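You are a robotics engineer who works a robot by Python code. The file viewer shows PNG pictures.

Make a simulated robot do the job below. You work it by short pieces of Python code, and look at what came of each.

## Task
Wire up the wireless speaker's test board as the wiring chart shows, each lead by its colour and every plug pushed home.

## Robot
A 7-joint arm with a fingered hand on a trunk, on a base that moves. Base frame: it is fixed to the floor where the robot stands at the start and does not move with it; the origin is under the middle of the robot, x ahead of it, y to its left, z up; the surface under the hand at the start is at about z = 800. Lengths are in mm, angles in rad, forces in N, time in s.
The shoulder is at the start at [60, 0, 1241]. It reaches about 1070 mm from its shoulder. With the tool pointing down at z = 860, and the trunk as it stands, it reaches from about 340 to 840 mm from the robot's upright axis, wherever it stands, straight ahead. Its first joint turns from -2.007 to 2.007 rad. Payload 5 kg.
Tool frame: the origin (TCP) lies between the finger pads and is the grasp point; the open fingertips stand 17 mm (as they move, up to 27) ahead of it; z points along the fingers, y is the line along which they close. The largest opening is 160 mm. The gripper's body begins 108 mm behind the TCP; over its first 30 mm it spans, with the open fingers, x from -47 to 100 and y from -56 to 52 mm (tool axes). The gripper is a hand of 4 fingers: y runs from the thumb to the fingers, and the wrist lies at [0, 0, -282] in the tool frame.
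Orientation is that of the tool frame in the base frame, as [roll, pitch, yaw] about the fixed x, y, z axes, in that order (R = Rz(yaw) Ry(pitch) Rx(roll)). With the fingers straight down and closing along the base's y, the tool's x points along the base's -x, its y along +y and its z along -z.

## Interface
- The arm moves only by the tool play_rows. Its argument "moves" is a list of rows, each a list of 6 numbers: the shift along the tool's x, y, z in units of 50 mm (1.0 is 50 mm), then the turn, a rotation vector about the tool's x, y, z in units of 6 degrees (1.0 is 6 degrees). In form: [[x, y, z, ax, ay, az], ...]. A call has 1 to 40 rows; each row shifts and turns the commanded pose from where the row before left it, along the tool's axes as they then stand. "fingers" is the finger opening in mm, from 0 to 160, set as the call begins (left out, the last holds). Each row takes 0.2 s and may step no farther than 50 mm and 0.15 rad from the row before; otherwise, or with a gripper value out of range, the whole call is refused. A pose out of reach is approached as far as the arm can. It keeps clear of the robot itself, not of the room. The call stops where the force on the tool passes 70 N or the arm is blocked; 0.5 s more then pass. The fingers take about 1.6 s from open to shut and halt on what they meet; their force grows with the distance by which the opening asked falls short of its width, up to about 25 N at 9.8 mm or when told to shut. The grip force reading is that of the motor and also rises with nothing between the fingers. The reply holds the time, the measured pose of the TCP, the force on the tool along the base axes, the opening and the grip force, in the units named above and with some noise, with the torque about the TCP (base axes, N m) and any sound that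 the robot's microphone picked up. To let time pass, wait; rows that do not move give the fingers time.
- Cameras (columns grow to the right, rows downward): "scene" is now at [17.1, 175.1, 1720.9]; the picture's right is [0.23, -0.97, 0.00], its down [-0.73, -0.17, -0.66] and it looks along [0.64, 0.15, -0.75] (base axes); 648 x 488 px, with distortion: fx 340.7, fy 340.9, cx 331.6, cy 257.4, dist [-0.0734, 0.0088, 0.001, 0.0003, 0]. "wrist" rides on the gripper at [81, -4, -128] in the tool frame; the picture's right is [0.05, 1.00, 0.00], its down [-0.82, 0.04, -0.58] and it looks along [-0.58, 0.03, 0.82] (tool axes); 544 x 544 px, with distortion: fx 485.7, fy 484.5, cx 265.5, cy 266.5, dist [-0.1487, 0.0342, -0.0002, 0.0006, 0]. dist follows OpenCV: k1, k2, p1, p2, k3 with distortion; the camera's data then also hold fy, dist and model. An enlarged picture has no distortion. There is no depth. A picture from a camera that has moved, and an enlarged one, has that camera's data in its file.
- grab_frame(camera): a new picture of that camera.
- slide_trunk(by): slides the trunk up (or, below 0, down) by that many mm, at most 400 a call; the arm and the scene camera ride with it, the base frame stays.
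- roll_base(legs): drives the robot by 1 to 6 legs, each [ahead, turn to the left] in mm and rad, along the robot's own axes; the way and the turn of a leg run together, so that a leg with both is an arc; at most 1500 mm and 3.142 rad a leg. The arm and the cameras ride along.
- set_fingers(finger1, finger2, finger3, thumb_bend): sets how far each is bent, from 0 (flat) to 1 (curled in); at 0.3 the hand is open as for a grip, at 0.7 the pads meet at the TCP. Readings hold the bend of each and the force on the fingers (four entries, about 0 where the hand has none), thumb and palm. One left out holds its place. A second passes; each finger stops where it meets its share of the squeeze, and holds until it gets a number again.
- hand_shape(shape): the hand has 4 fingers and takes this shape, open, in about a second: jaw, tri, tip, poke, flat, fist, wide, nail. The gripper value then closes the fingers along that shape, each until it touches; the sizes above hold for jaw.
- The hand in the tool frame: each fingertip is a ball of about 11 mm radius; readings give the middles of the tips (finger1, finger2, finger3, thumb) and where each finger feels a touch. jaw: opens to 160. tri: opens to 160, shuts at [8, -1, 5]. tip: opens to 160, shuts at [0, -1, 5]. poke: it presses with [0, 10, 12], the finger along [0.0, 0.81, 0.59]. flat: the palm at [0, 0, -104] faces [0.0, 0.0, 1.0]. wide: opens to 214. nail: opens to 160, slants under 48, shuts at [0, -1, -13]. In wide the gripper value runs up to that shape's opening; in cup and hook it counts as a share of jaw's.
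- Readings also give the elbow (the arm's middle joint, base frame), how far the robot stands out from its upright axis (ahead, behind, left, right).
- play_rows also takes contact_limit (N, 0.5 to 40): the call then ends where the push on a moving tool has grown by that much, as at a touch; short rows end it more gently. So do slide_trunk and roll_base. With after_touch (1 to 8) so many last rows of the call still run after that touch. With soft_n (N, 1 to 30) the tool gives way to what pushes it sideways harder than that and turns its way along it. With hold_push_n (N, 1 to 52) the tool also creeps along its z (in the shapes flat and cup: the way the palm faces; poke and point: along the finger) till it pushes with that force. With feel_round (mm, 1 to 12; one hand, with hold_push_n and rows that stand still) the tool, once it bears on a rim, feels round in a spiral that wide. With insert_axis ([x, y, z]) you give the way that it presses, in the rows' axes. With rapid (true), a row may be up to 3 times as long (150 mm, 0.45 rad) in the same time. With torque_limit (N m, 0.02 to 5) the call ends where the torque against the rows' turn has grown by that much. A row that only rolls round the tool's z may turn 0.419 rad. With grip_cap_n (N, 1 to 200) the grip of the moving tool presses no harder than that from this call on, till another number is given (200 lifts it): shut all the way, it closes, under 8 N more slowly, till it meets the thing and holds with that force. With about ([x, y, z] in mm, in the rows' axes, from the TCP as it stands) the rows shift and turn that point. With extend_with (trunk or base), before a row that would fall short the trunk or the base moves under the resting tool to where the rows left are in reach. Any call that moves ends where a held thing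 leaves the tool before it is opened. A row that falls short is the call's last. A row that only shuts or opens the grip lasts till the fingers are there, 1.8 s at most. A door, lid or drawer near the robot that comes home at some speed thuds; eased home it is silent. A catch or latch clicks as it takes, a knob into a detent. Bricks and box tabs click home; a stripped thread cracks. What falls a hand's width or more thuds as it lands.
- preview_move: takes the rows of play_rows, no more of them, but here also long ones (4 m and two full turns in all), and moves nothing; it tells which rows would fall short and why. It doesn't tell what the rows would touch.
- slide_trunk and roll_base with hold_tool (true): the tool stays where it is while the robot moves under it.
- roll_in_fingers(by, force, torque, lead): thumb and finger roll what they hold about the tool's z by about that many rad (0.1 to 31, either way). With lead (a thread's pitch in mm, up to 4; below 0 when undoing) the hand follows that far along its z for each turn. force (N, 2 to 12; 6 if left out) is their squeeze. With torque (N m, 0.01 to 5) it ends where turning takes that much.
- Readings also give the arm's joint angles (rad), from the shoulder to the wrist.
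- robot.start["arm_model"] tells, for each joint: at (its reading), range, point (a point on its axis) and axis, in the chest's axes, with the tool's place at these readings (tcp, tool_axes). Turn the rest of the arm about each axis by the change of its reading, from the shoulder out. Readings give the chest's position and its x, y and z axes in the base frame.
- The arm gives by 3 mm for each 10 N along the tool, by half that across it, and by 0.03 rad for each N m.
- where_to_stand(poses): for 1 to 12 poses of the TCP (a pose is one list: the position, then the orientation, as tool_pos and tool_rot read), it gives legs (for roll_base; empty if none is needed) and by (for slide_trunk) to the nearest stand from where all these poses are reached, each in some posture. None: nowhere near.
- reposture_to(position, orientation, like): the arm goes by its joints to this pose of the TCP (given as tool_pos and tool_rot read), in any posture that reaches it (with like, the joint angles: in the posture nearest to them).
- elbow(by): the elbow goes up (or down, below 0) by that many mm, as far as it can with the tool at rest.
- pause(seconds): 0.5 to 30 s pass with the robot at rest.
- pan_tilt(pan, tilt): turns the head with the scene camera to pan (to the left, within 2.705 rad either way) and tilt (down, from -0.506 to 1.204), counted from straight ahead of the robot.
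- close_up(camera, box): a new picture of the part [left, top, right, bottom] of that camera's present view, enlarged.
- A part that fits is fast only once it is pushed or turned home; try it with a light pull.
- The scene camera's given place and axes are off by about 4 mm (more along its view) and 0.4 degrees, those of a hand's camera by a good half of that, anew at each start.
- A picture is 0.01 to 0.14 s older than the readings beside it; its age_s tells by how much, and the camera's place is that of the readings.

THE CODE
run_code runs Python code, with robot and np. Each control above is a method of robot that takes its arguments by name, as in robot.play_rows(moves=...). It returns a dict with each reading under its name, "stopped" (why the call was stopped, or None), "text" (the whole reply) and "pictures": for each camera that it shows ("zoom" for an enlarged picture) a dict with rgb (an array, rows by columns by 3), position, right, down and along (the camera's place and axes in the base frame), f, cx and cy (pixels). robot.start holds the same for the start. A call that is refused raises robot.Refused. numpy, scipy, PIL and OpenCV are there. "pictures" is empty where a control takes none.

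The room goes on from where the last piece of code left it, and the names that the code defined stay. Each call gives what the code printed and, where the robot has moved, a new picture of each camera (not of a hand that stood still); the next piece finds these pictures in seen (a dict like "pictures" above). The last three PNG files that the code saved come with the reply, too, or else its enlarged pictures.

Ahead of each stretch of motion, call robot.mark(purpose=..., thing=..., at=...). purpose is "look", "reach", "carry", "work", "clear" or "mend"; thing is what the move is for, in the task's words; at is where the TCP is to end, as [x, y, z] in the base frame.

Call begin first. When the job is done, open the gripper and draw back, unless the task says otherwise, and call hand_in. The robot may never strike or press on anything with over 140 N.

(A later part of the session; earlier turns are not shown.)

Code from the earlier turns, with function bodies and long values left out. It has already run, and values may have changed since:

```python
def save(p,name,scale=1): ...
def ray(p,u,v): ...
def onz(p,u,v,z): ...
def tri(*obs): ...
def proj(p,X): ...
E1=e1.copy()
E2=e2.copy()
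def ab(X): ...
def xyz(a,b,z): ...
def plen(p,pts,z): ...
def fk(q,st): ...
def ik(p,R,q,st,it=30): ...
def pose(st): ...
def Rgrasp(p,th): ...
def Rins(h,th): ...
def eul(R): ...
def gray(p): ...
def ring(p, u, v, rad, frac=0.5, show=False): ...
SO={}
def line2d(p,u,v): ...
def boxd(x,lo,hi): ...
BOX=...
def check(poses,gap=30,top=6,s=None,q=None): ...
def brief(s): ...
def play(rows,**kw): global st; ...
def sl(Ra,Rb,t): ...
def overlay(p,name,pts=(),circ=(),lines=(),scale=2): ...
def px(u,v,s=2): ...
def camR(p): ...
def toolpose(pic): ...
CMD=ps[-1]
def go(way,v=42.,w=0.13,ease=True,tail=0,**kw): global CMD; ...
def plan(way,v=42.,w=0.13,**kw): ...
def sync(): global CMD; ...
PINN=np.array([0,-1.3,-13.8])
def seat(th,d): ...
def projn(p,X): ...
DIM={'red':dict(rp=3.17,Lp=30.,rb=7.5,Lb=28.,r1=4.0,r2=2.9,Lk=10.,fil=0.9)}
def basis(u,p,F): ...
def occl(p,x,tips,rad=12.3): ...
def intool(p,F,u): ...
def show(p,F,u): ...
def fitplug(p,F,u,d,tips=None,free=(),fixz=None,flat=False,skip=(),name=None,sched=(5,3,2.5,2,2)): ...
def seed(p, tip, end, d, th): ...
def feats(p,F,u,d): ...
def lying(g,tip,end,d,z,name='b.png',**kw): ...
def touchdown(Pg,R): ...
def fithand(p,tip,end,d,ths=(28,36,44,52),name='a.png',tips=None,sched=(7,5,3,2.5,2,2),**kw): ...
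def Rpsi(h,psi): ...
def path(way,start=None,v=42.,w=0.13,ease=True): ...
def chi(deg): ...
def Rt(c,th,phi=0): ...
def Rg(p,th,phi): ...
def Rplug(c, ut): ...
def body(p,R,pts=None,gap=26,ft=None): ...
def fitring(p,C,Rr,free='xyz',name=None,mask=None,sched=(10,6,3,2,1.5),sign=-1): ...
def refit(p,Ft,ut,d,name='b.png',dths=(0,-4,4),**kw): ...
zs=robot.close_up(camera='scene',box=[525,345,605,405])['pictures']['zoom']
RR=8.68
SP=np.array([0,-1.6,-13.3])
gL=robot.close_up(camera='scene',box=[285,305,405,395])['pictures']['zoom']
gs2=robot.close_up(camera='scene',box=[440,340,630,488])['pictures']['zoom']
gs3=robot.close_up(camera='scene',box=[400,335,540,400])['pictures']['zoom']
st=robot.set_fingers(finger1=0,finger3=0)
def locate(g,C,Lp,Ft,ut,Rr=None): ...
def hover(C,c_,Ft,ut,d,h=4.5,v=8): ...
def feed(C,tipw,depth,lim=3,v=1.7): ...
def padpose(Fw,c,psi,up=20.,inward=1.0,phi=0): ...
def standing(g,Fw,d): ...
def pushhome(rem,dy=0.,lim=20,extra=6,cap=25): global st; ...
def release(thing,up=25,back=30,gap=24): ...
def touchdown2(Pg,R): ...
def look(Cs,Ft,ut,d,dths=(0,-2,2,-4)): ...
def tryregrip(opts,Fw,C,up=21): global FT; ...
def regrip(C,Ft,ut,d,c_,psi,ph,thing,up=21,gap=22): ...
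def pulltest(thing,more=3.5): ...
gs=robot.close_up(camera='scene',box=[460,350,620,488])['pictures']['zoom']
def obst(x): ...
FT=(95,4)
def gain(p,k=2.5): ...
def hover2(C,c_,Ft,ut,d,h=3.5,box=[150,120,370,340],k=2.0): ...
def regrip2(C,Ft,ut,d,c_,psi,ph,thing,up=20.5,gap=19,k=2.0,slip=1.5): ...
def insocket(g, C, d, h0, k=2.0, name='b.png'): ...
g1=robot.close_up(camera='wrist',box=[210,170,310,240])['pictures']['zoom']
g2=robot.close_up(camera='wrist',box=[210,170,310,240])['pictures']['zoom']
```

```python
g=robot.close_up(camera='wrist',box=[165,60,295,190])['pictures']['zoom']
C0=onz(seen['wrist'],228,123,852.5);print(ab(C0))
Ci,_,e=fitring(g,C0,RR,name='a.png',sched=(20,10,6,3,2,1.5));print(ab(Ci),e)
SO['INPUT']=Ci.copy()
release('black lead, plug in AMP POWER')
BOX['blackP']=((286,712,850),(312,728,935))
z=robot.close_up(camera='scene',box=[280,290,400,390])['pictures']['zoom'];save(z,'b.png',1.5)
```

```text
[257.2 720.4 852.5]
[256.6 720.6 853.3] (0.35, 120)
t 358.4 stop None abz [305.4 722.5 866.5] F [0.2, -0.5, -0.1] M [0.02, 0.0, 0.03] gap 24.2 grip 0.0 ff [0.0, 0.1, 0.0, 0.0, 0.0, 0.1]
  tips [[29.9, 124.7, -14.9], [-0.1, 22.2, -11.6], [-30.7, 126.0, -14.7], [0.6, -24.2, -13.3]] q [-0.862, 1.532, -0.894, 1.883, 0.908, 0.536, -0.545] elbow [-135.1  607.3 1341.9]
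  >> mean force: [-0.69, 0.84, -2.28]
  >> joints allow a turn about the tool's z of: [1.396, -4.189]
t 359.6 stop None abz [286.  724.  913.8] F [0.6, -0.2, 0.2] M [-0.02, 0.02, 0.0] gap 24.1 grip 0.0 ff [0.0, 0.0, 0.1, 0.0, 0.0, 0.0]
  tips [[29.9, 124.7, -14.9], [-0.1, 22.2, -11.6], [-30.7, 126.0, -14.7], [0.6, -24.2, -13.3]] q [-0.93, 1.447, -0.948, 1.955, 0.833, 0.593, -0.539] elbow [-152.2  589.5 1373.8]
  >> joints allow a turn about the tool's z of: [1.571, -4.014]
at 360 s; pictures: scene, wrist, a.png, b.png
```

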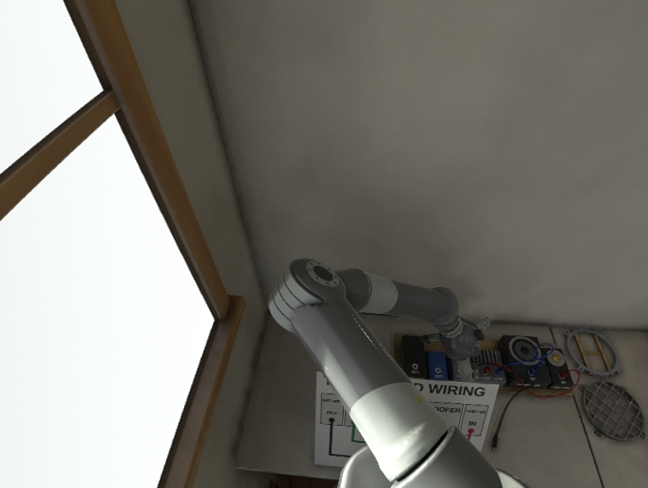

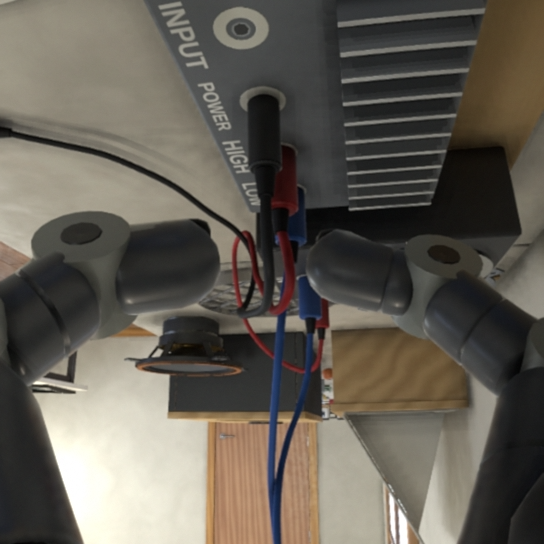

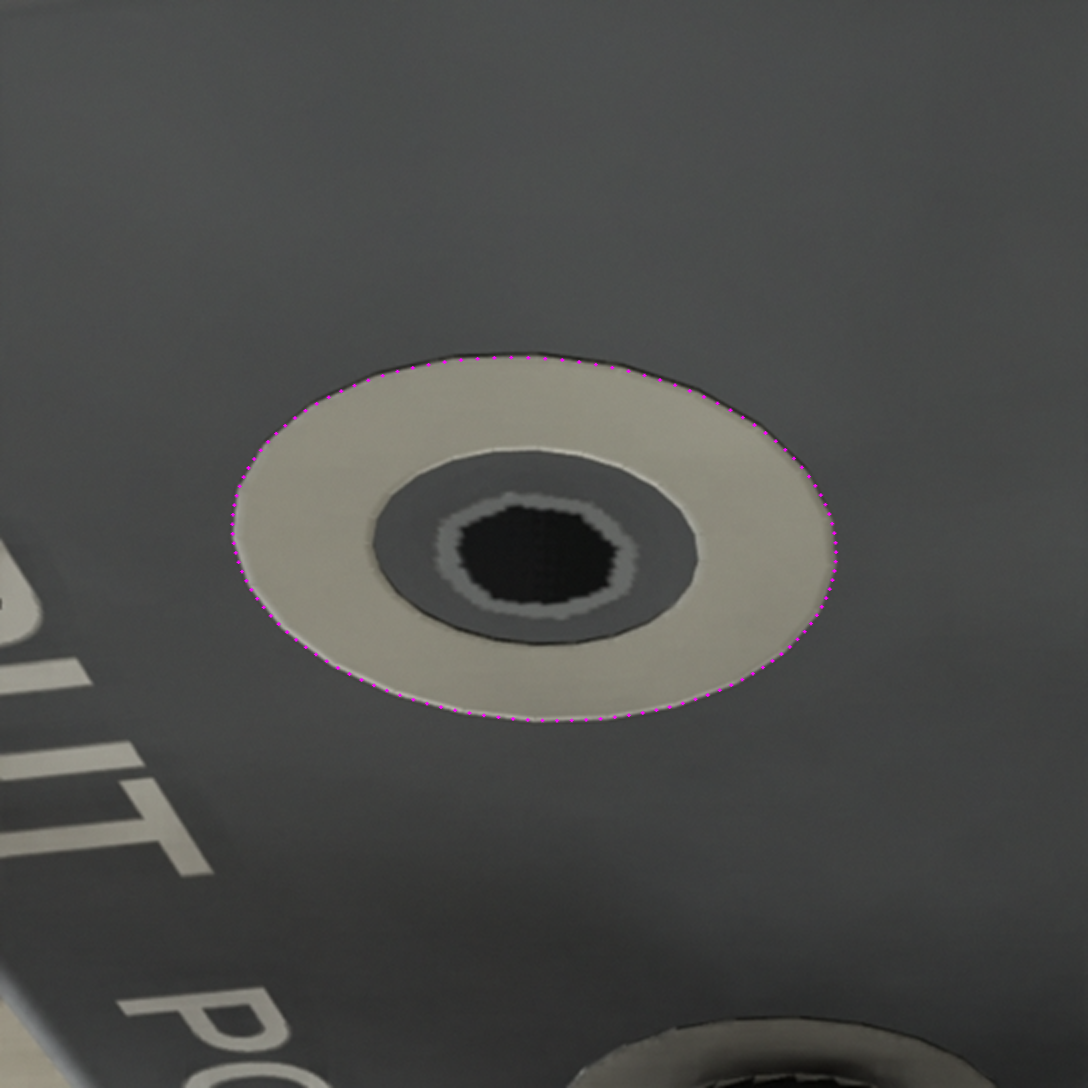

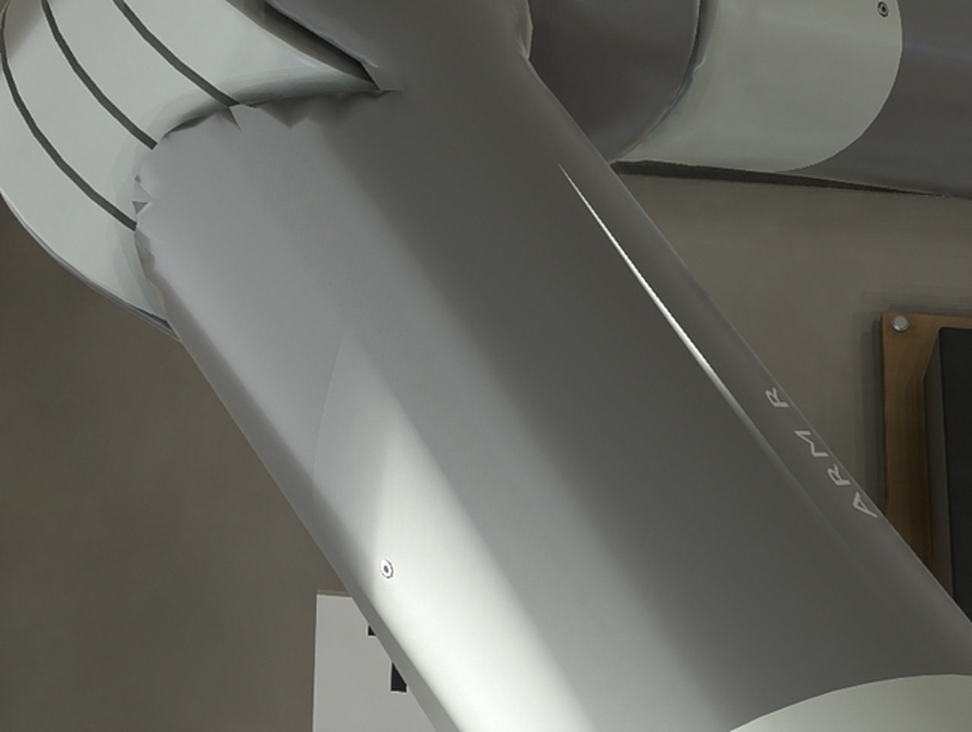

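```python
print(E1,E2,PINN,SP)
for k,v in list(globals().items()):
    if isinstance(v,dict) and 'rgb' in v:
        print(k,np.asarray(v['rgb']).shape,ab(np.array(v['position'])).round(0),round(v['f']),ab(np.array(v['along'])*100).round(0))
import os,time
print(sorted([(round(time.time()-os.path.getmtime(f)),f) for f in os.listdir('.') if f.endswith('png')]))
```

```text
[ 0.6 -0.8  0. ] [0.8 0.6 0. ] [  0.   -1.3 -13.8] [  0.   -1.6 -13.3]
z1 (488, 648, 3) [-136.  112. 1721.] 959 [ 23.  62. -75.]
z2 (488, 648, 3) [-136.  112. 1721.] 1357 [ 23.  62. -75.]
z3 (488, 648, 3) [-136.  112. 1721.] 1082 [ 23.  62. -75.]
w1 (544, 544, 3) [ 312.  395. 1206.] 1720 [ 30.  50. -82.]
w2 (544, 544, 3) [ 312.  395. 1206.] 1195 [ 30.  50. -82.]
w3 (544, 544, 3) [ 312.  395. 1206.] 1046 [ 30.  50. -82.]
S0 (488, 648, 3) [-136.  112. 1721.] 341 [ 23.  62. -75.]
W0 (544, 544, 3) [ 312.  395. 1206.] 486 [ 30.  50. -82.]
z4 (488, 648, 3) [-136.  112. 1721.] 960 [ 23.  62. -75.]
z5 (488, 648, 3) [-136.  112. 1721.] 1218 [ 23.  62. -75.]
z6 (488, 648, 3) [-136.  112. 1721.] 3585 [ 23.  62. -75.]
z7 (488, 648, 3) [-136.  112. 1721.] 1608 [ 23.  62. -75.]
z8 (488, 648, 3) [-136.  112. 1721.] 3358 [ 23.  62. -75.]
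w4 (544, 544, 3) [ 312.  395. 1206.] 1092 [ 30.  50. -82.]
z (488, 648, 3) [ -80.  278. 1830.] 1634 [ -6.  66. -75.]
W1 (544, 544, 3) [ 313.  395. 1314.] 486 [ 30.  49. -82.]
w5 (544, 544, 3) [ 313.  395. 1314.] 1141 [ 30.  49. -82.]
w6 (544, 544, 3) [ 313.  395. 1314.] 1209 [ 30.  49. -82.]
z9 (488, 648, 3) [-136.  112. 1831.] 1394 [ 23.  62. -75.]
pa (544, 544, 3) [ 312.  395. 1206.] 1092 [ 30.  50. -82.]
pb (488, 648, 3) [-136.  112. 1721.] 1357 [ 23.  62. -75.]
S1 (488, 648, 3) [ -80.  277. 1831.] 341 [ -6.  66. -75.]
za (488, 648, 3) [ -80.  277. 1831.] 1624 [ -6.  66. -75.]
zb (488, 648, 3) [ -80.  277. 1831.] 1926 [ -6.  66. -75.]
zc (488, 648, 3) [ -80.  277. 1831.] 728 [ -6.  66. -75.]
zd (488, 648, 3) [ -80.  277. 1831.] 4107 [ -6.  66. -75.]
wv (544, 544, 3) [ 391.  396. 1466.] 1229 [  6.  23. -97.]
W2 (544, 544, 3) [ 198.  727. 1314.] 486 [  5.  58. -82.]
ze (488, 648, 3) [ -80.  277. 1831.] 477 [ -6.  66. -75.]
zf (488, 648, 3) [ -80.  277. 1831.] 2729 [ -6.  66. -75.]
zg (488, 648, 3) [ -80.  277. 1831.] 818 [ -6.  66. -75.]
g1 (544, 544, 3) [164. 746. 919.] 2622 [ 93. -16. -32.]
g2 (544, 544, 3) [165. 746. 920.] 2622 [ 93. -16. -32.]
zh (488, 648, 3) [ -80.  278. 1830.] 1054 [ -6.  66. -75.]
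gg (544, 544, 3) [-211.  702. 1028.] 1447 [-21. -19. -96.]
g3 (544, 544, 3) [-220.  704.  981.] 1447 [-21. -19. -96.]
g (544, 544, 3) [165. 746. 920.] 1925 [ 93. -16. -32.]
g4 (544, 544, 3) [-218.  704.  963.] 1441 [-22. -18. -96.]
g5 (544, 544, 3) [-224.  707.  966.] 1441 [-19. -19. -96.]
g6 (544, 544, 3) [-226.  705.  978.] 1171 [-18. -19. -97.]
g7 (544, 544, 3) [-223.  684.  992.] 953 [-22. -12. -97.]
g8 (544, 544, 3) [-180.  659.  977.] 1300 [-24. -13. -96.]
g9 (544, 544, 3) [479. 536. 951.] 1073 [-17. -23. -96.]
g10 (544, 544, 3) [-214.  696.  949.] 1073 [-27. -20. -94.]
g11 (544, 544, 3) [ 444.  509. 1039.] 1070 [ 27.  43. -86.]
g12 (544, 544, 3) [419. 774. 980.] 777 [ 91. -38. -18.]
g13 (544, 544, 3) [422. 783. 951.] 806 [ 91. -39. -12.]
g14 (544, 544, 3) [425. 785. 929.] 905 [ 91. -39. -12.]
g15 (544, 544, 3) [425. 783. 902.] 905 [ 91. -39. -12.]
g8b (544, 544, 3) [ 480.  537. 1002.] 1075 [-16. -26. -95.]
gw (544, 544, 3) [ 391.  396. 1466.] 1413 [  6.  23. -97.]
gz (544, 544, 3) [415. 383. 915.] 943 [ 16.  78. -61.]
zs (488, 648, 3) [ -80.  278. 1832.] 2406 [ -6.  66. -75.]
g16 (544, 544, 3) [464. 801. 947.] 914 [ 70. -55. -45.]
gL (488, 648, 3) [ -79.  278. 1832.] 1809 [ -6.  66. -75.]
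gs (488, 648, 3) [ -80.  278. 1829.] 1058 [ -6.  66. -75.]
w (544, 544, 3) [430. 451. 977.] 486 [-26.  -2. -96.]
gs2 (488, 648, 3) [ -80.  278. 1835.] 987 [ -6.  66. -75.]
gs3 (488, 648, 3) [ -80.  278. 1835.] 1491 [ -6.  66. -75.]
gk (544, 544, 3) [ 391.  396. 1466.] 2886 [  6.  23. -97.]
gh (488, 648, 3) [ -80.  278. 1835.] 4550 [ -6.  66. -75.]
g0 (544, 544, 3) [432. 459. 951.] 1073 [-27.  -6. -96.]
[(18, 'b.png'), (24, 'a.png'), (145, 'c.png'), (1927, 'h1.png'), (1928, 'h0.png')]
at 360 s; pictures: none, as the robot has not moved
```

```python
save(gL,'a.png',1.5);save(gs,'b.png',1.5);save(gs2,'c.png',1.5)
```

```text
at 360 s; pictures: a.png, b.png, c.png
```

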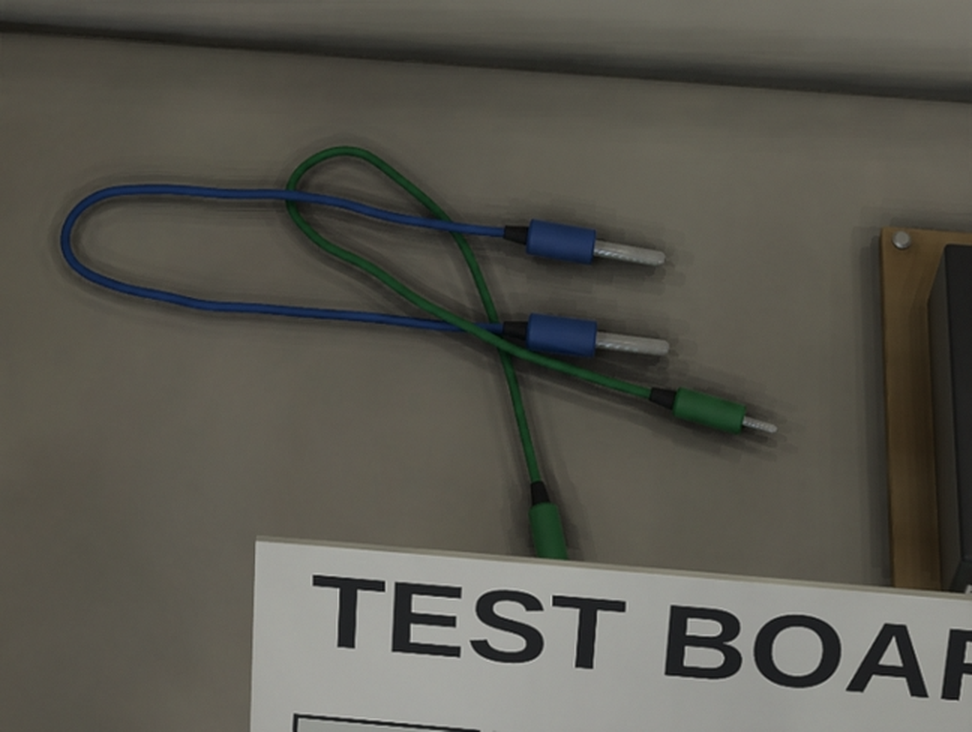

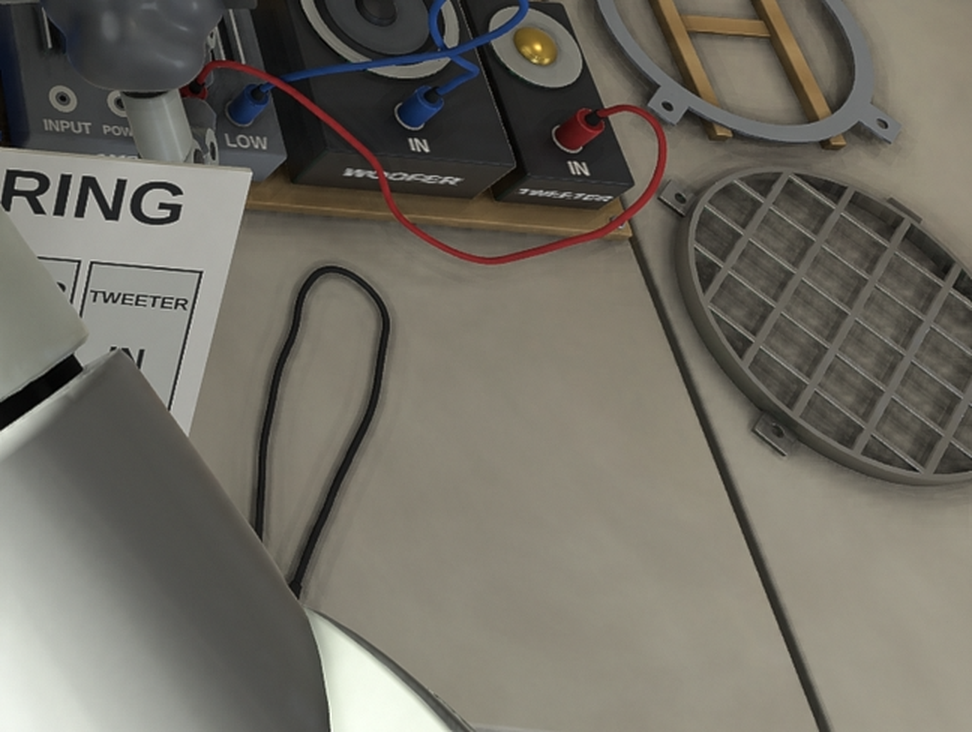

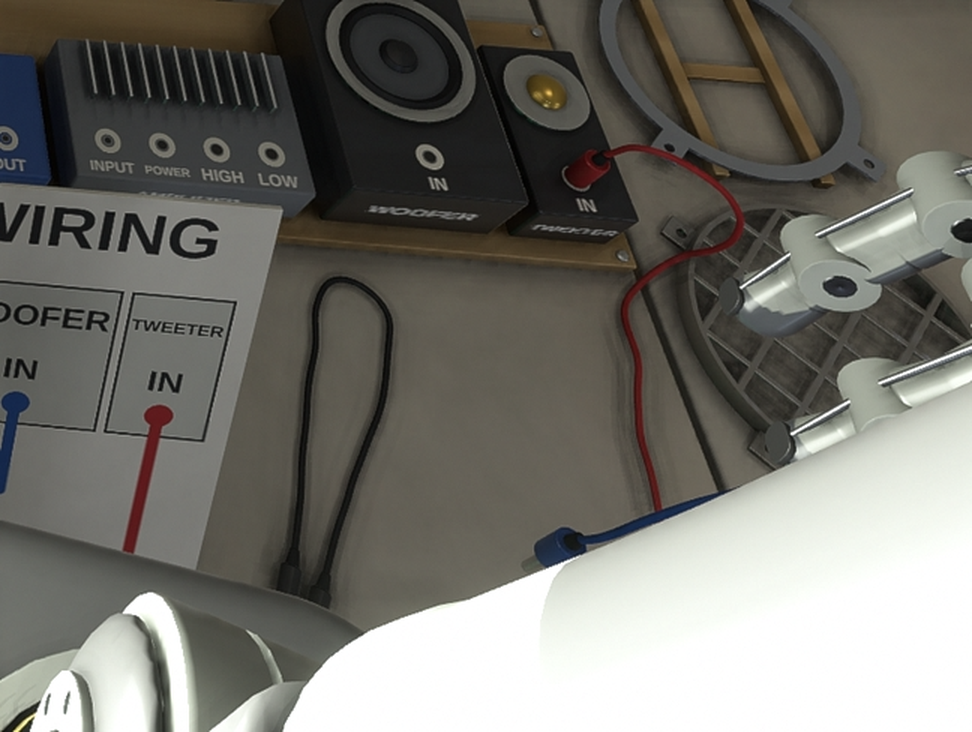

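```python
save(gs3,'a.png',1);save(zs,'b.png',1)
dG=DIM['green']
def grasp_pose(F,cb,th=47.5,phi=9.3,dd=9.8,back=22):
    u=chi(cb);R8=Rt(cb-2.5,th,phi);return F-back*u-R8@seat(th,dd),R8
sync();FT=None
for nm,F,cb in (('GL',xyz(20,760,806.5),315),('GL',xyz(20,760,806.5),335),('GR',xyz(-45,715,806.5),290)):
    Pg,R8=grasp_pose(F,cb);print(nm,ab(Pg),ab(Pg+R8@[0,0,-282]))
    way=[(xyz(240,735,985),Rt(175,-25,2)),(xyz(120,765,1000),Rt(225,5,0)),(Pg+xyz(20,0,110),Rt(cb-25,35,5)),(Pg+[0,0,26],R8),(Pg,R8)]
    plan(way,gap=20,top=8)
```

```text
GL [ 10.4 767.2 807.2] [-107.3  941.3  995.2]
26 rows; ikerr 0.0001 q [-0.54, 1.74, -0.26, 0.64, -0.57, 1.93, -2.7] elbow [ -37.3  644.7 1246.7]
   [((-62.6, 23), ('fore', 'back')), ((-2.5, 21), ('box', 'back')), ((-1.9, 25), ('thm', 'table')), ((1.4, 25), ('th', 'table')), ((1.9, 23), ('hand', 'back')), ((3.2, 25), ('f3', 'table')), ((6.9, 25), ('f2', 'table')), ((8.7, 25), ('f3n', 'table'))]
GL [  8.5 763.5 807.2] [-161.7  886.8  995.2]
28 rows; ikerr 0.0001 q [-0.69, 1.64, -0.27, 0.9, -0.58, 1.64, -2.71] elbow [ -91.1  628.3 1285.6]
   [((-21.7, 23), ('fore', 'back')), ((-1.9, 27), ('thm', 'table')), ((1.4, 27), ('th', 'table')), ((3.2, 27), ('f3', 'table')), ((6.9, 27), ('f2', 'table')), ((8.7, 27), ('f3n', 'table')), ((11.7, 0), ('f2', 'blackP')), ((13.7, 27), ('thk', 'table'))]
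GR [-50.6 725.6 807.2] [-83.8 933.2 995.2]
23 rows; ikerr 0.0001 q [-0.49, 1.68, -0.16, 0.77, -0.34, 1.87, -2.38] elbow [ -24.5  655.5 1270.1]
   [((-53.9, 21), ('fore', 'back')), ((-1.9, 22), ('thm', 'table')), ((1.4, 22), ('th', 'table')), ((3.2, 22), ('f3', 'table')), ((6.9, 22), ('f2', 'table')), ((8.7, 22), ('f3n', 'table')), ((11.4, 0), ('f2', 'blackP')), ((13.6, 0), ('th', 'blackP'))]
at 360 s; pictures: a.png, b.png
```

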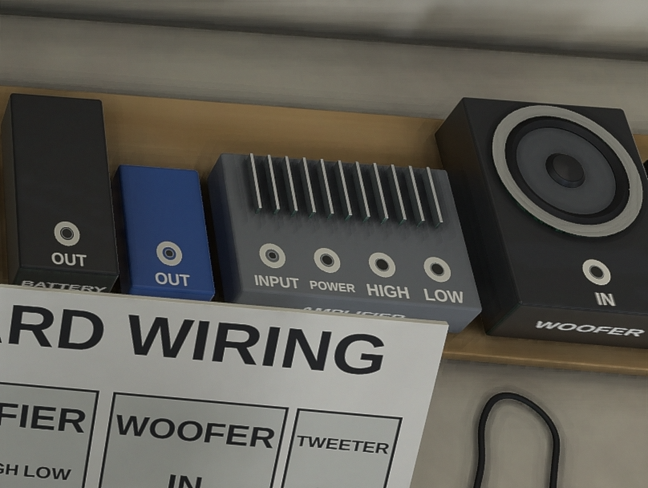

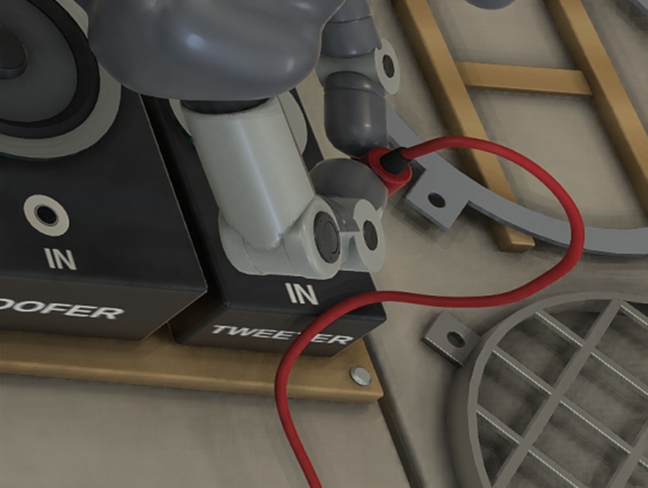

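```python
way=[(xyz(245,735,975),Rt(175,-27,2)),(xyz(140,760,990),Rt(230,0,0)),(xyz(25,755,925),Rt(318,22,4))]
q=plan(way,gap=24,top=8)
rows,ps=path(way,start=CMD)
print(robot.preview_move(moves=rows)['text'][:400])
```

```text
24 rows; ikerr 0.0001 q [-0.58, 1.04, -0.24, 1.66, -0.17, 0.96, -2.47] elbow [ -42.   619.  1513.7]
   [((13.4, 0), ('f2', 'blackP')), ((14.7, 0), ('th', 'blackP')), ((31.9, 0), ('thm', 'blackP')), ((35.0, 20), ('fore', 'back')), ((36.1, 0), ('f2m', 'blackP')), ((41.3, 0), ('f2', 'redH')), ((46.0, 6), ('f3n', 'back')), ((48.0, 0), ('th', 'redH'))]
every row is in reach
fingertips at the last pose, as now bent (base frame): [[518.0, 397.0, 958.0], [623.0, 409.0, 937.0], [524.0, 452.0, 935.0], [669.0, 403.0, 936.0]]
at 360 s; pictures: scene, wrist
```

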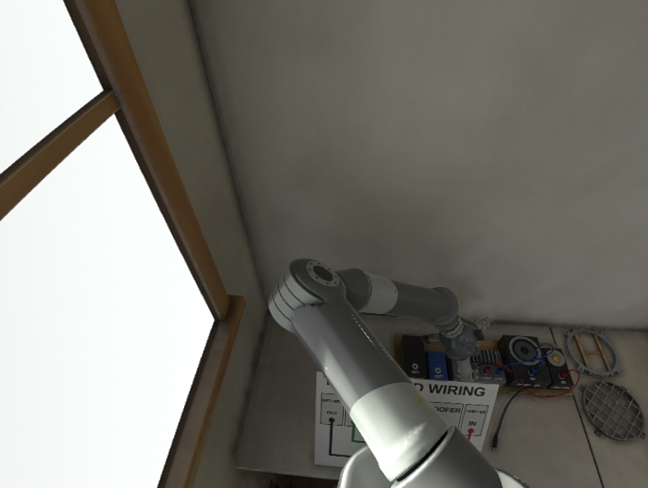

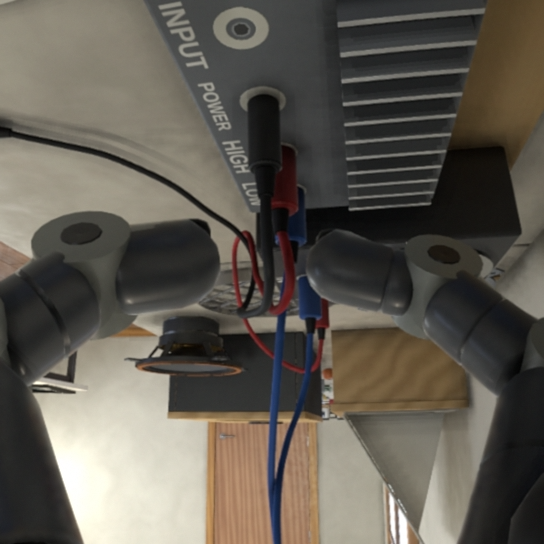

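```python
robot.mark(purpose='reach',thing='green lead, first plug',at=xyz(25,755,925).tolist())
go(way,fingers=24)
w=robot.grab_frame(camera='wrist')['pictures']['wrist'];save(w,'a.png',2)
```

```text
t 364.9 stop None abz [ 25.4 758.1 925.2] F [-0.1, -0.2, 0.2] M [0.01, -0.02, -0.01] gap 24.1 grip 0.0 ff [0.0, 0.1, 0.0, 0.0, 0.0, 0.0]
  tips [[29.9, 124.7, -14.9], [-0.1, 22.2, -11.6], [-30.7, 126.0, -14.7], [0.6, -24.2, -13.3]] q [-0.581, 1.044, -0.243, 1.648, -0.175, 0.969, -2.466] elbow [ -43.4  618.5 1511.1]
  >> joints allow a turn about the tool's z of: [5.236, -1.047]
at 365 s; pictures: scene, wrist, a.png
```

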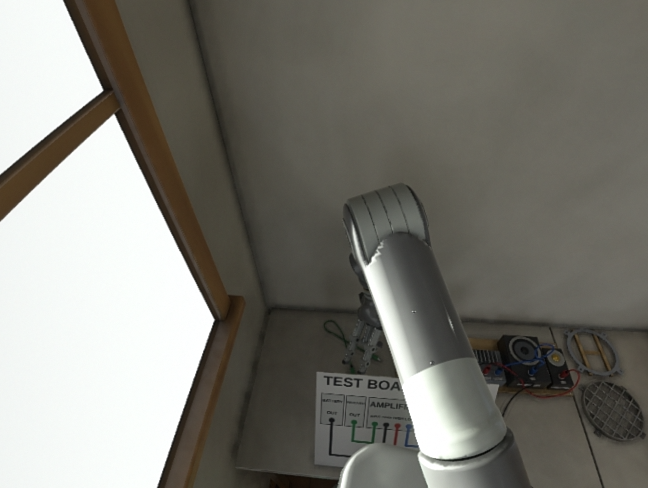

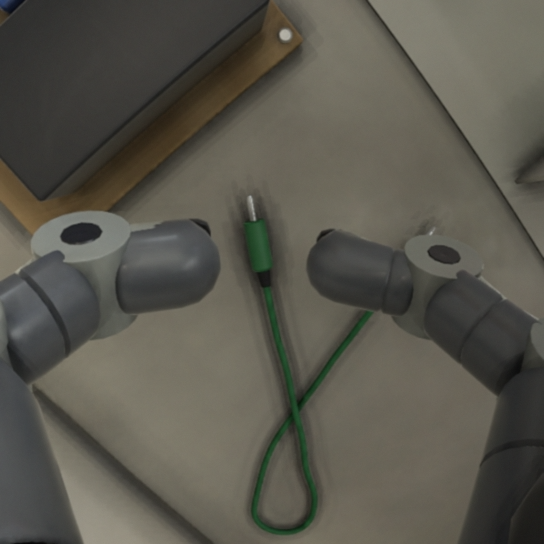

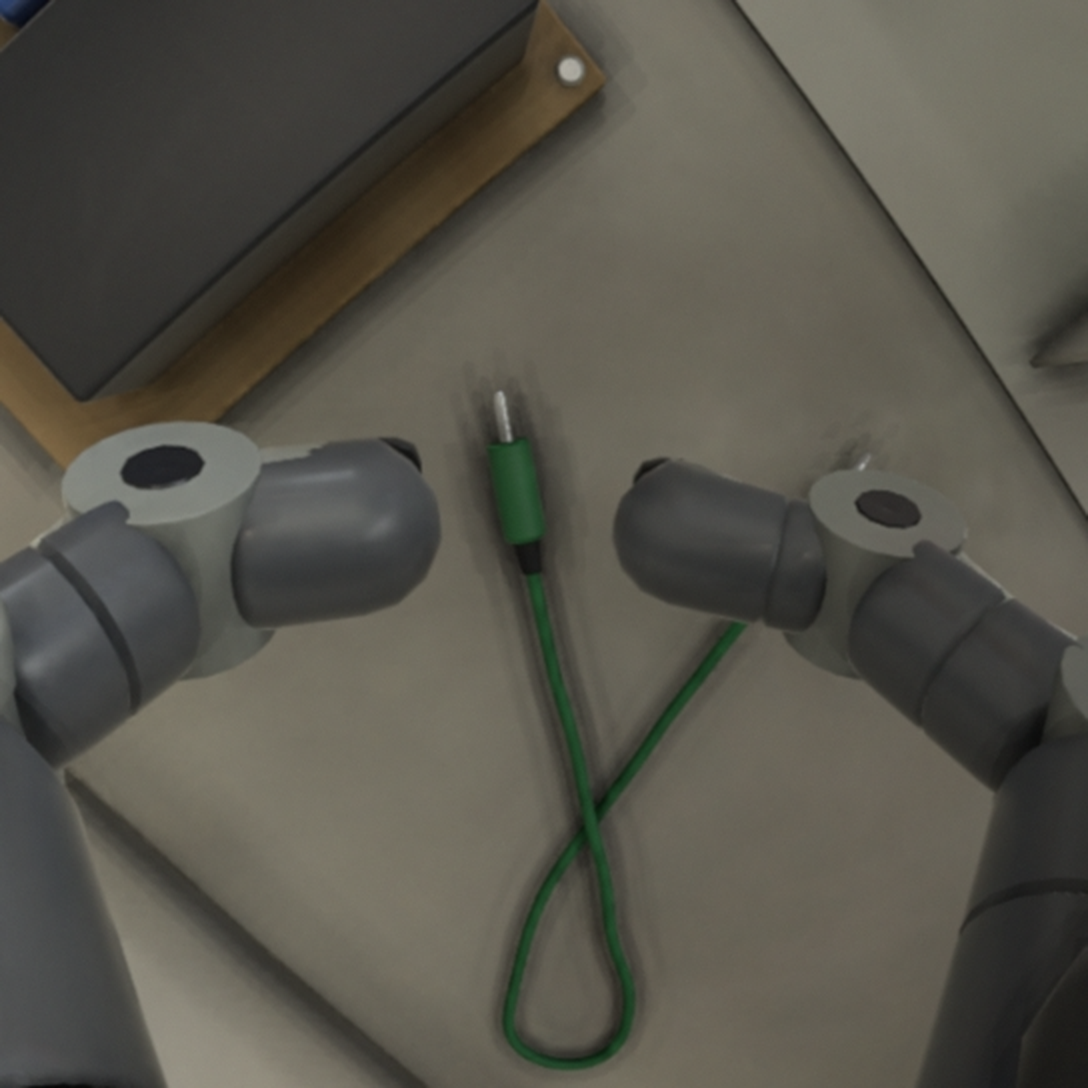

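```python
g=robot.close_up(camera='wrist',box=[150,130,370,350])['pictures']['zoom']
s=544/220*2
T=lambda u,v:((u-150)*s,(v-130)*s)
F,u=lying(g,T(250,196),T(266,287),dG,806.6)
cbf=lambda u:np.degrees(np.arctan2(u@E2,u@E1))%360
print('chi',cbf(u))
O=lambda u_,v_,z=803:ab(onz(w,*px(u_,v_),z))
pts=[(533,575),(555,680),(590,810),(607,930),(630,1010),(610,1050),(560,1066),(512,1035),(520,950),(550,880),(600,810),(680,705),(740,625)]
P=np.array([O(*p_) for p_ in pts]);print(P.round(0));print(np.linalg.norm(np.diff(P,axis=0),axis=1).sum())
print('GR tip',O(866,458,806.5),'strut foot',O(1035,360),'plate edge',O(740,5),O(1080,520),'board corner',O(606,78,815),'wall',O(70,778,800.5),O(420,1080,800.5))
z=robot.close_up(camera='wrist',box=[384,100,544,260])['pictures']['zoom'];save(z,'a.png',1.5)
```

```text
len 53.5/53.9 (0.389, 121) [ 14.9 760.6 806.6] yaw -85.2
chi 330.98744545612936
[[ -21.  780.  803.]
 [ -50.  796.  803.]
 [ -92.  815.  803.]
 [-131.  839.  803.]
 [-163.  853.  803.]
 [-172.  869.  803.]
 [-165.  886.  803.]
 [-143.  889.  803.]
 [-117.  865.  803.]
 [-103.  840.  803.]
 [ -94.  813.  803.]
 [ -82.  772.  803.]
 [ -74.  742.  803.]]
385.20895400440537
GR tip [-55.8 683.3 806.5] strut foot [-67.7 622.7 803. ] plate edge [ 66.7 636.2 803. ] [-120.1  637.3  803. ] board corner [ 72.7 681.  815. ] wall [ 21.2 930.7 800.5] [-138.4  927.3  800.5]
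at 365 s; pictures: b.png, a.png
```

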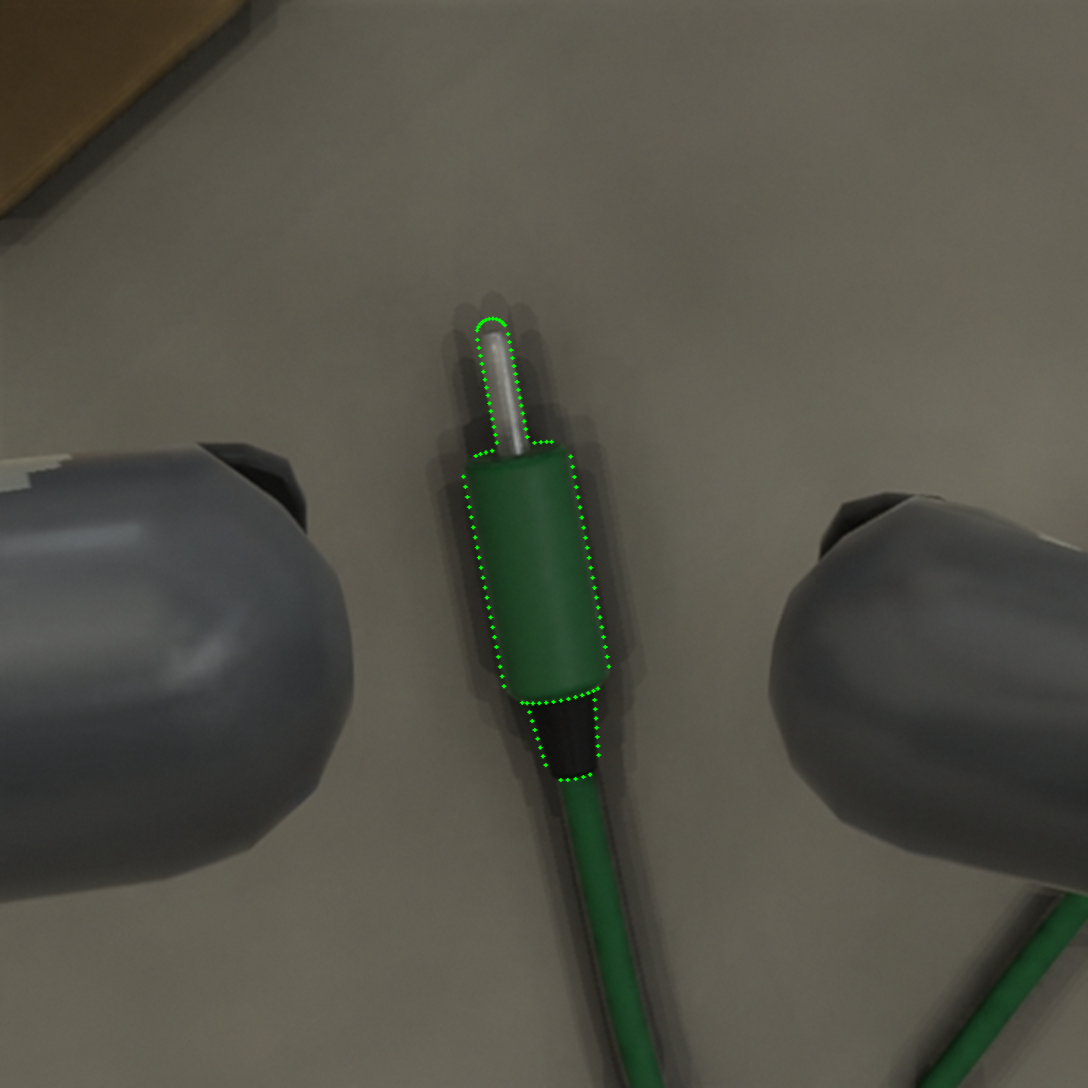

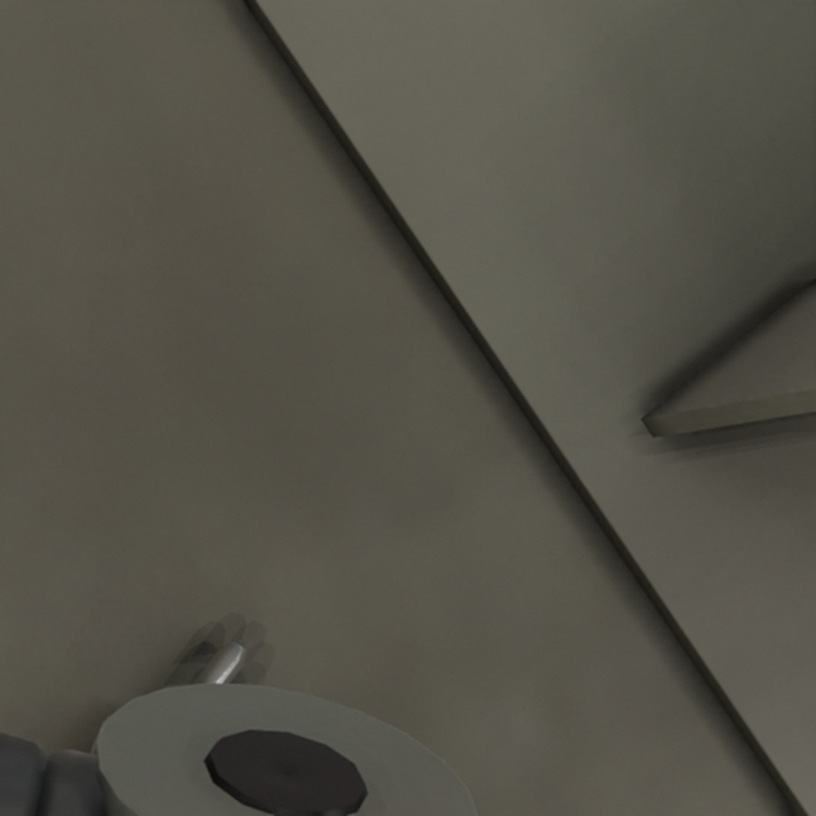

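```python
BOX['strutL']=((-74,540,803),(-62,624,900));BOX['plate']=((-165,440,795),(265,638,803.5))
BOX['gR']=((-78,683,800),(-50,742,813))
F1,u1=F.copy(),u.copy();sync()
for ch,th in ((328.5,47),(336,45),(339,46),(341,46),(343,47),(345,47)):
    R8=Rt(ch,th,9.3);Pg=F-22*u-R8@seat(th,9.8);print(ch,th,ab(Pg),'wrist',ab(Pg+R8@[0,0,-282]))
    q=plan([(Pg+[0,0,26],R8),(Pg,R8)],gap=20,top=0);check([(Pg,R8)],q=q,gap=20,top=14)
```

```text
328.5 47 [  3.6 764.9 807.2] wrist [-156.   899.2  997. ]
6 rows; ikerr 0.0001 q [-0.67, 1.66, -0.29, 0.84, -0.54, 1.7, -2.73] elbow [ -84.7  629.9 1277.3]
   []
1 rows; ikerr 0.0001 q [-0.67, 1.66, -0.29, 0.84, -0.54, 1.7, -2.73] elbow [ -84.7  629.9 1277.3]
   [((-20.0, 0), ('fore', 'back')), ((-1.8, 0), ('thm', 'table')), ((1.5, 0), ('th', 'table')), ((1.7, 0), ('f3', 'gR')), ((3.5, 0), ('f3', 'table')), ((7.0, 0), ('f2', 'table')), ((9.0, 0), ('f3n', 'table')), ((13.4, 0), ('f2m', 'gR')), ((14.0, 0), ('thk', 'table')), ((18.1, 0), ('f2m', 'table')), ((23.4, 0), ('f3n', 'gR')), ((25.0, 0), ('f1n', 'strutL')), ((26.9, 0), ('f1', 'strutL')), ((27.6, 0), ('f3n', 'plate'))]
336 45 [  4.  766.1 806.9] wrist [-165.   876.7 1003.6]
7 rows; ikerr 0.0 q [-0.72, 1.6, -0.28, 0.97, -0.53, 1.54, -2.71] elbow [-101.   624.9 1301.4]
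   []
1 rows; ikerr 0.0 q [-0.72, 1.6, -0.28, 0.97, -0.53, 1.54, -2.71] elbow [-101.   624.9 1301.4]
   [((-1.7, 0), ('thm', 'table')), ((-0.5, 0), ('f3', 'gR')), ((1.5, 0), ('th', 'table')), ((2.5, 0), ('fore', 'back')), ((4.2, 0), ('f3', 'table')), ((6.9, 0), ('f2', 'table')), ((9.9, 0), ('f3n', 'table')), ((14.8, 0), ('thk', 'table')), ((16.8, 0), ('f2m', 'gR')), ((17.7, 0), ('f3n', 'plate')), ((18.4, 0), ('f2m', 'table')), ((18.9, 0), ('f3', 'plate')), ((27.4, 0), ('f1n', 'strutL')), ((27.4, 0), ('f3n', 'strutL'))]
339 46 [  4.5 766.5 807. ] wrist [-173.6  868.8 1000.3]
7 rows; ikerr 0.0001 q [-0.74, 1.6, -0.29, 0.98, -0.56, 1.52, -2.72] elbow [-108.1  620.3 1300.5]
   []
1 rows; ikerr 0.0 q [-0.74, 1.6, -0.29, 0.98, -0.56, 1.52, -2.72] elbow [-108.1  620.3 1300.5]
   [((-1.8, 0), ('thm', 'table')), ((0.2, 0), ('f3', 'gR')), ((1.5, 0), ('th', 'table')), ((3.9, 0), ('f3', 'table')), ((6.9, 0), ('f2', 'table')), ((9.5, 0), ('f3n', 'table')), ((10.4, 0), ('fore', 'back')), ((13.8, 0), ('f3n', 'plate')), ((14.4, 0), ('thk', 'table')), ((15.4, 0), ('f3', 'plate')), ((18.0, 0), ('f2m', 'gR')), ((18.3, 0), ('f2m', 'table')), ((23.8, 0), ('f3n', 'strutL')), ((26.6, 0), ('f3', 'strutL'))]
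341 46 [  4.6 766.8 807. ] wrist [-176.9  862.8 1000.3]
7 rows; ikerr 0.0001 q [-0.75, 1.59, -0.29, 1.0, -0.56, 1.49, -2.72] elbow [-112.4  618.  1303.7]
   []
1 rows; ikerr 0.0 q [-0.75, 1.59, -0.29, 1.0, -0.56, 1.49, -2.72] elbow [-112.4  618.  1303.7]
   [((-1.8, 0), ('thm', 'table')), ((1.5, 0), ('th', 'table')), ((1.6, 0), ('f3', 'gR')), ((3.9, 0), ('f3', 'table')), ((6.9, 0), ('f2', 'table')), ((9.5, 0), ('f3n', 'table')), ((11.7, 0), ('f3n', 'plate')), ((13.5, 0), ('f3', 'plate')), ((14.4, 0), ('thk', 'table')), ((16.4, 0), ('fore', 'back')), ((18.3, 0), ('f2m', 'table')), ((19.0, 0), ('f2m', 'gR')), ((21.7, 0), ('f3n', 'strutL')), ((24.4, 0), ('f3', 'strutL'))]
343 47 [  4.9 767.1 807.2] wrist [-183.2  857.2  997. ]
8 rows; ikerr 0.0001 q [-0.77, 1.6, -0.29, 1.01, -0.58, 1.49, -2.73] elbow [-117.6  614.2 1301.6]
   []
1 rows; ikerr 0.0 q [-0.77, 1.6, -0.29, 1.01, -0.58, 1.49, -2.73] elbow [-117.6  614.2 1301.6]
   [((-1.8, 0), ('thm', 'table')), ((1.5, 0), ('th', 'table')), ((2.8, 0), ('f3', 'gR')), ((3.5, 0), ('f3', 'table')), ((7.0, 0), ('f2', 'table')), ((9.0, 0), ('f3n', 'table')), ((9.5, 0), ('f3n', 'plate')), ((11.4, 0), ('f3', 'plate')), ((14.0, 0), ('thk', 'table')), ((18.1, 0), ('f2m', 'table')), ((19.8, 0), ('f2m', 'gR')), ((20.0, 0), ('f3n', 'strutL')), ((22.0, 0), ('fore', 'back')), ((22.2, 0), ('f3', 'strutL'))]
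345 47 [  5.1 767.5 807.2] wrist [-186.1  850.9  997. ]
8 rows; ikerr 0.0001 q [-0.78, 1.59, -0.29, 1.03, -0.58, 1.46, -2.72] elbow [-121.9  611.7 1304.9]
   []
1 rows; ikerr 0.0 q [-0.78, 1.59, -0.29, 1.03, -0.58, 1.46, -2.72] elbow [-121.9  611.7 1304.9]
   [((-1.8, 0), ('thm', 'table')), ((1.5, 0), ('th', 'table')), ((3.5, 0), ('f3', 'table')), ((4.4, 0), ('f3', 'gR')), ((7.0, 0), ('f2', 'table')), ((8.0, 0), ('f3n', 'plate')), ((9.0, 0), ('f3n', 'table')), ((9.7, 0), ('f3', 'plate')), ((14.0, 0), ('thk', 'table')), ((18.1, 0), ('f2m', 'table')), ((18.7, 0), ('f3n', 'strutL')), ((20.7, 0), ('f3', 'strutL')), ((20.8, 0), ('f2m', 'gR')), ((28.3, 0), ('fore', 'back'))]
at 365 s; pictures: none, as the robot has not moved
```

```python
R8=Rt(342,46,9.3);Pg=F-22*u-R8@seat(46,9.8)
way=[(Pg+xyz(6,-4,65),Rt(335,39,8)),(Pg+[0,0,26],R8)]
q=plan(way,gap=21,top=3)
robot.mark(purpose='reach',thing='green lead, first plug',at=Pg.tolist())
go(way,v=30,w=0.11,fingers=21)
g=robot.close_up(camera='wrist',box=[135,130,375,370])['pictures']['zoom']
t_=projn(g,np.array([F+dG['Lp']*u,F-(dG['Lb']+dG['Lk'])*u]))*2
F,u=lying(g,t_[0],t_[1],dG,806.6);print(cbf(u))
```

```text
6 rows; ikerr 0.0001 q [-0.77, 1.52, -0.29, 1.09, -0.56, 1.47, -2.72] elbow [-119.4  616.2 1331.8]
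   [((13.5, 3), ('fore', 'back')), ((20.7, 5), ('f3n', 'strutL')), ((23.3, 5), ('f3', 'strutL'))]
t 366.7 stop None abz [  4.1 767.9 832. ] F [0.4, -0.7, -0.4] M [-0.02, 0.01, -0.02] gap 20.1 grip 0.1 ff [0.0, 0.0, 0.0, 0.0, 0.0, 0.0]
  tips [[30.1, 122.6, -12.4], [0.3, 21.4, -10.9], [-30.7, 126.0, -14.7], [-0.1, -23.2, -12.8]] q [-0.771, 1.524, -0.298, 1.089, -0.559, 1.473, -2.724] elbow [-117.9  617.5 1331.3]
  >> joints allow a turn about the tool's z of: [2.967, -0.349]
len 53.9/53.9 (0.534, 113) [ 14.1 760.7 806.6] yaw -85.8
330.41143766957987
at 367 s; pictures: scene, wrist, b.png
```

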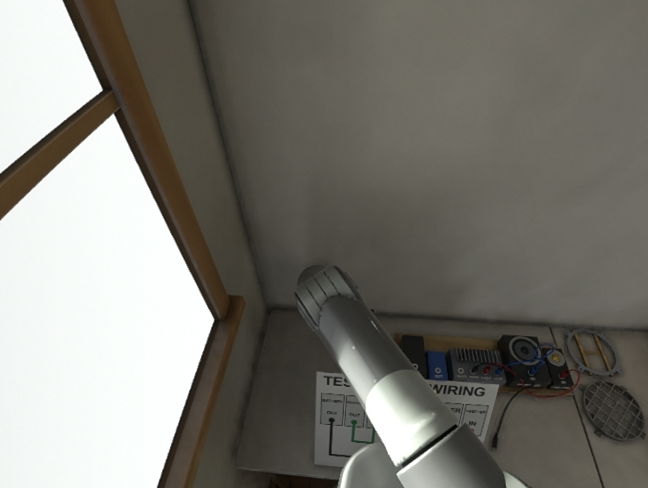

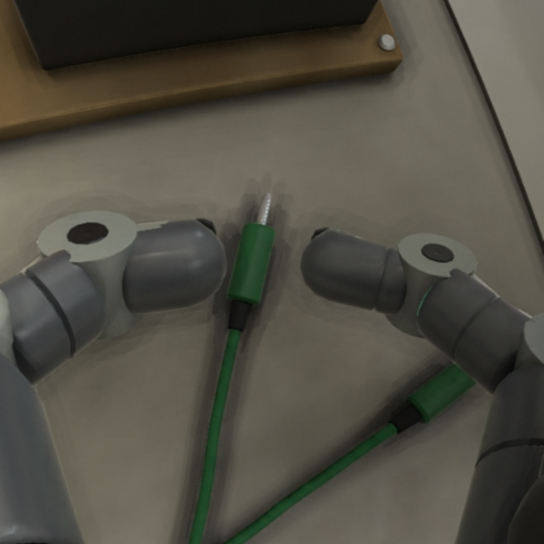

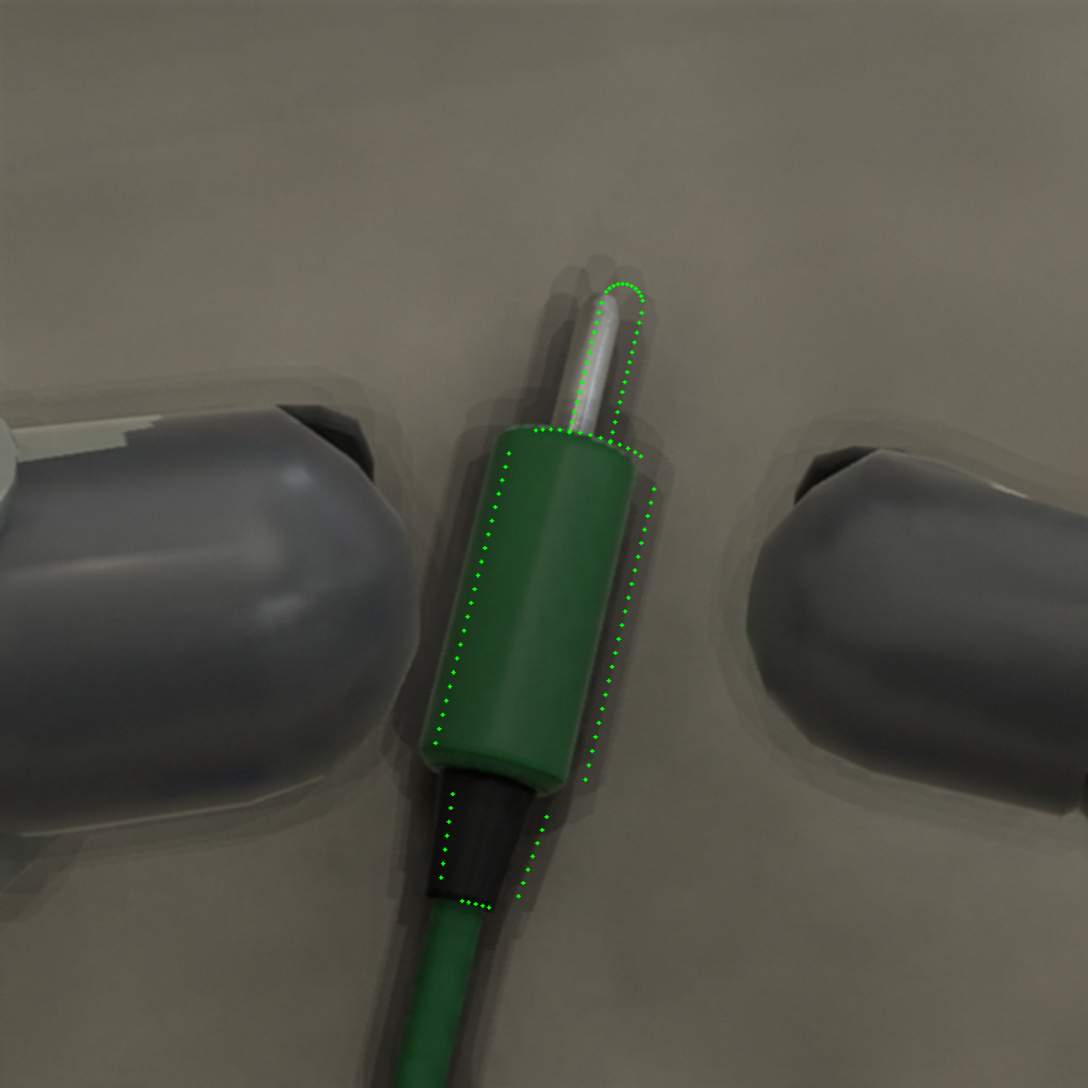

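```python
F,u=lying(g,(609,291),(459,905),dG,806.6,sched=(3,2,2,1.5));print(cbf(u))
Pg=F-22*u-R8@seat(46,9.8);print(ab(Pg))
```

```text
len 53.3/53.9 (0.358, 114) [ 14.7 762.2 806.6] yaw -85.2
330.94662996245177
[  4.5 768.7 807. ]
at 367 s; pictures: b.png
```

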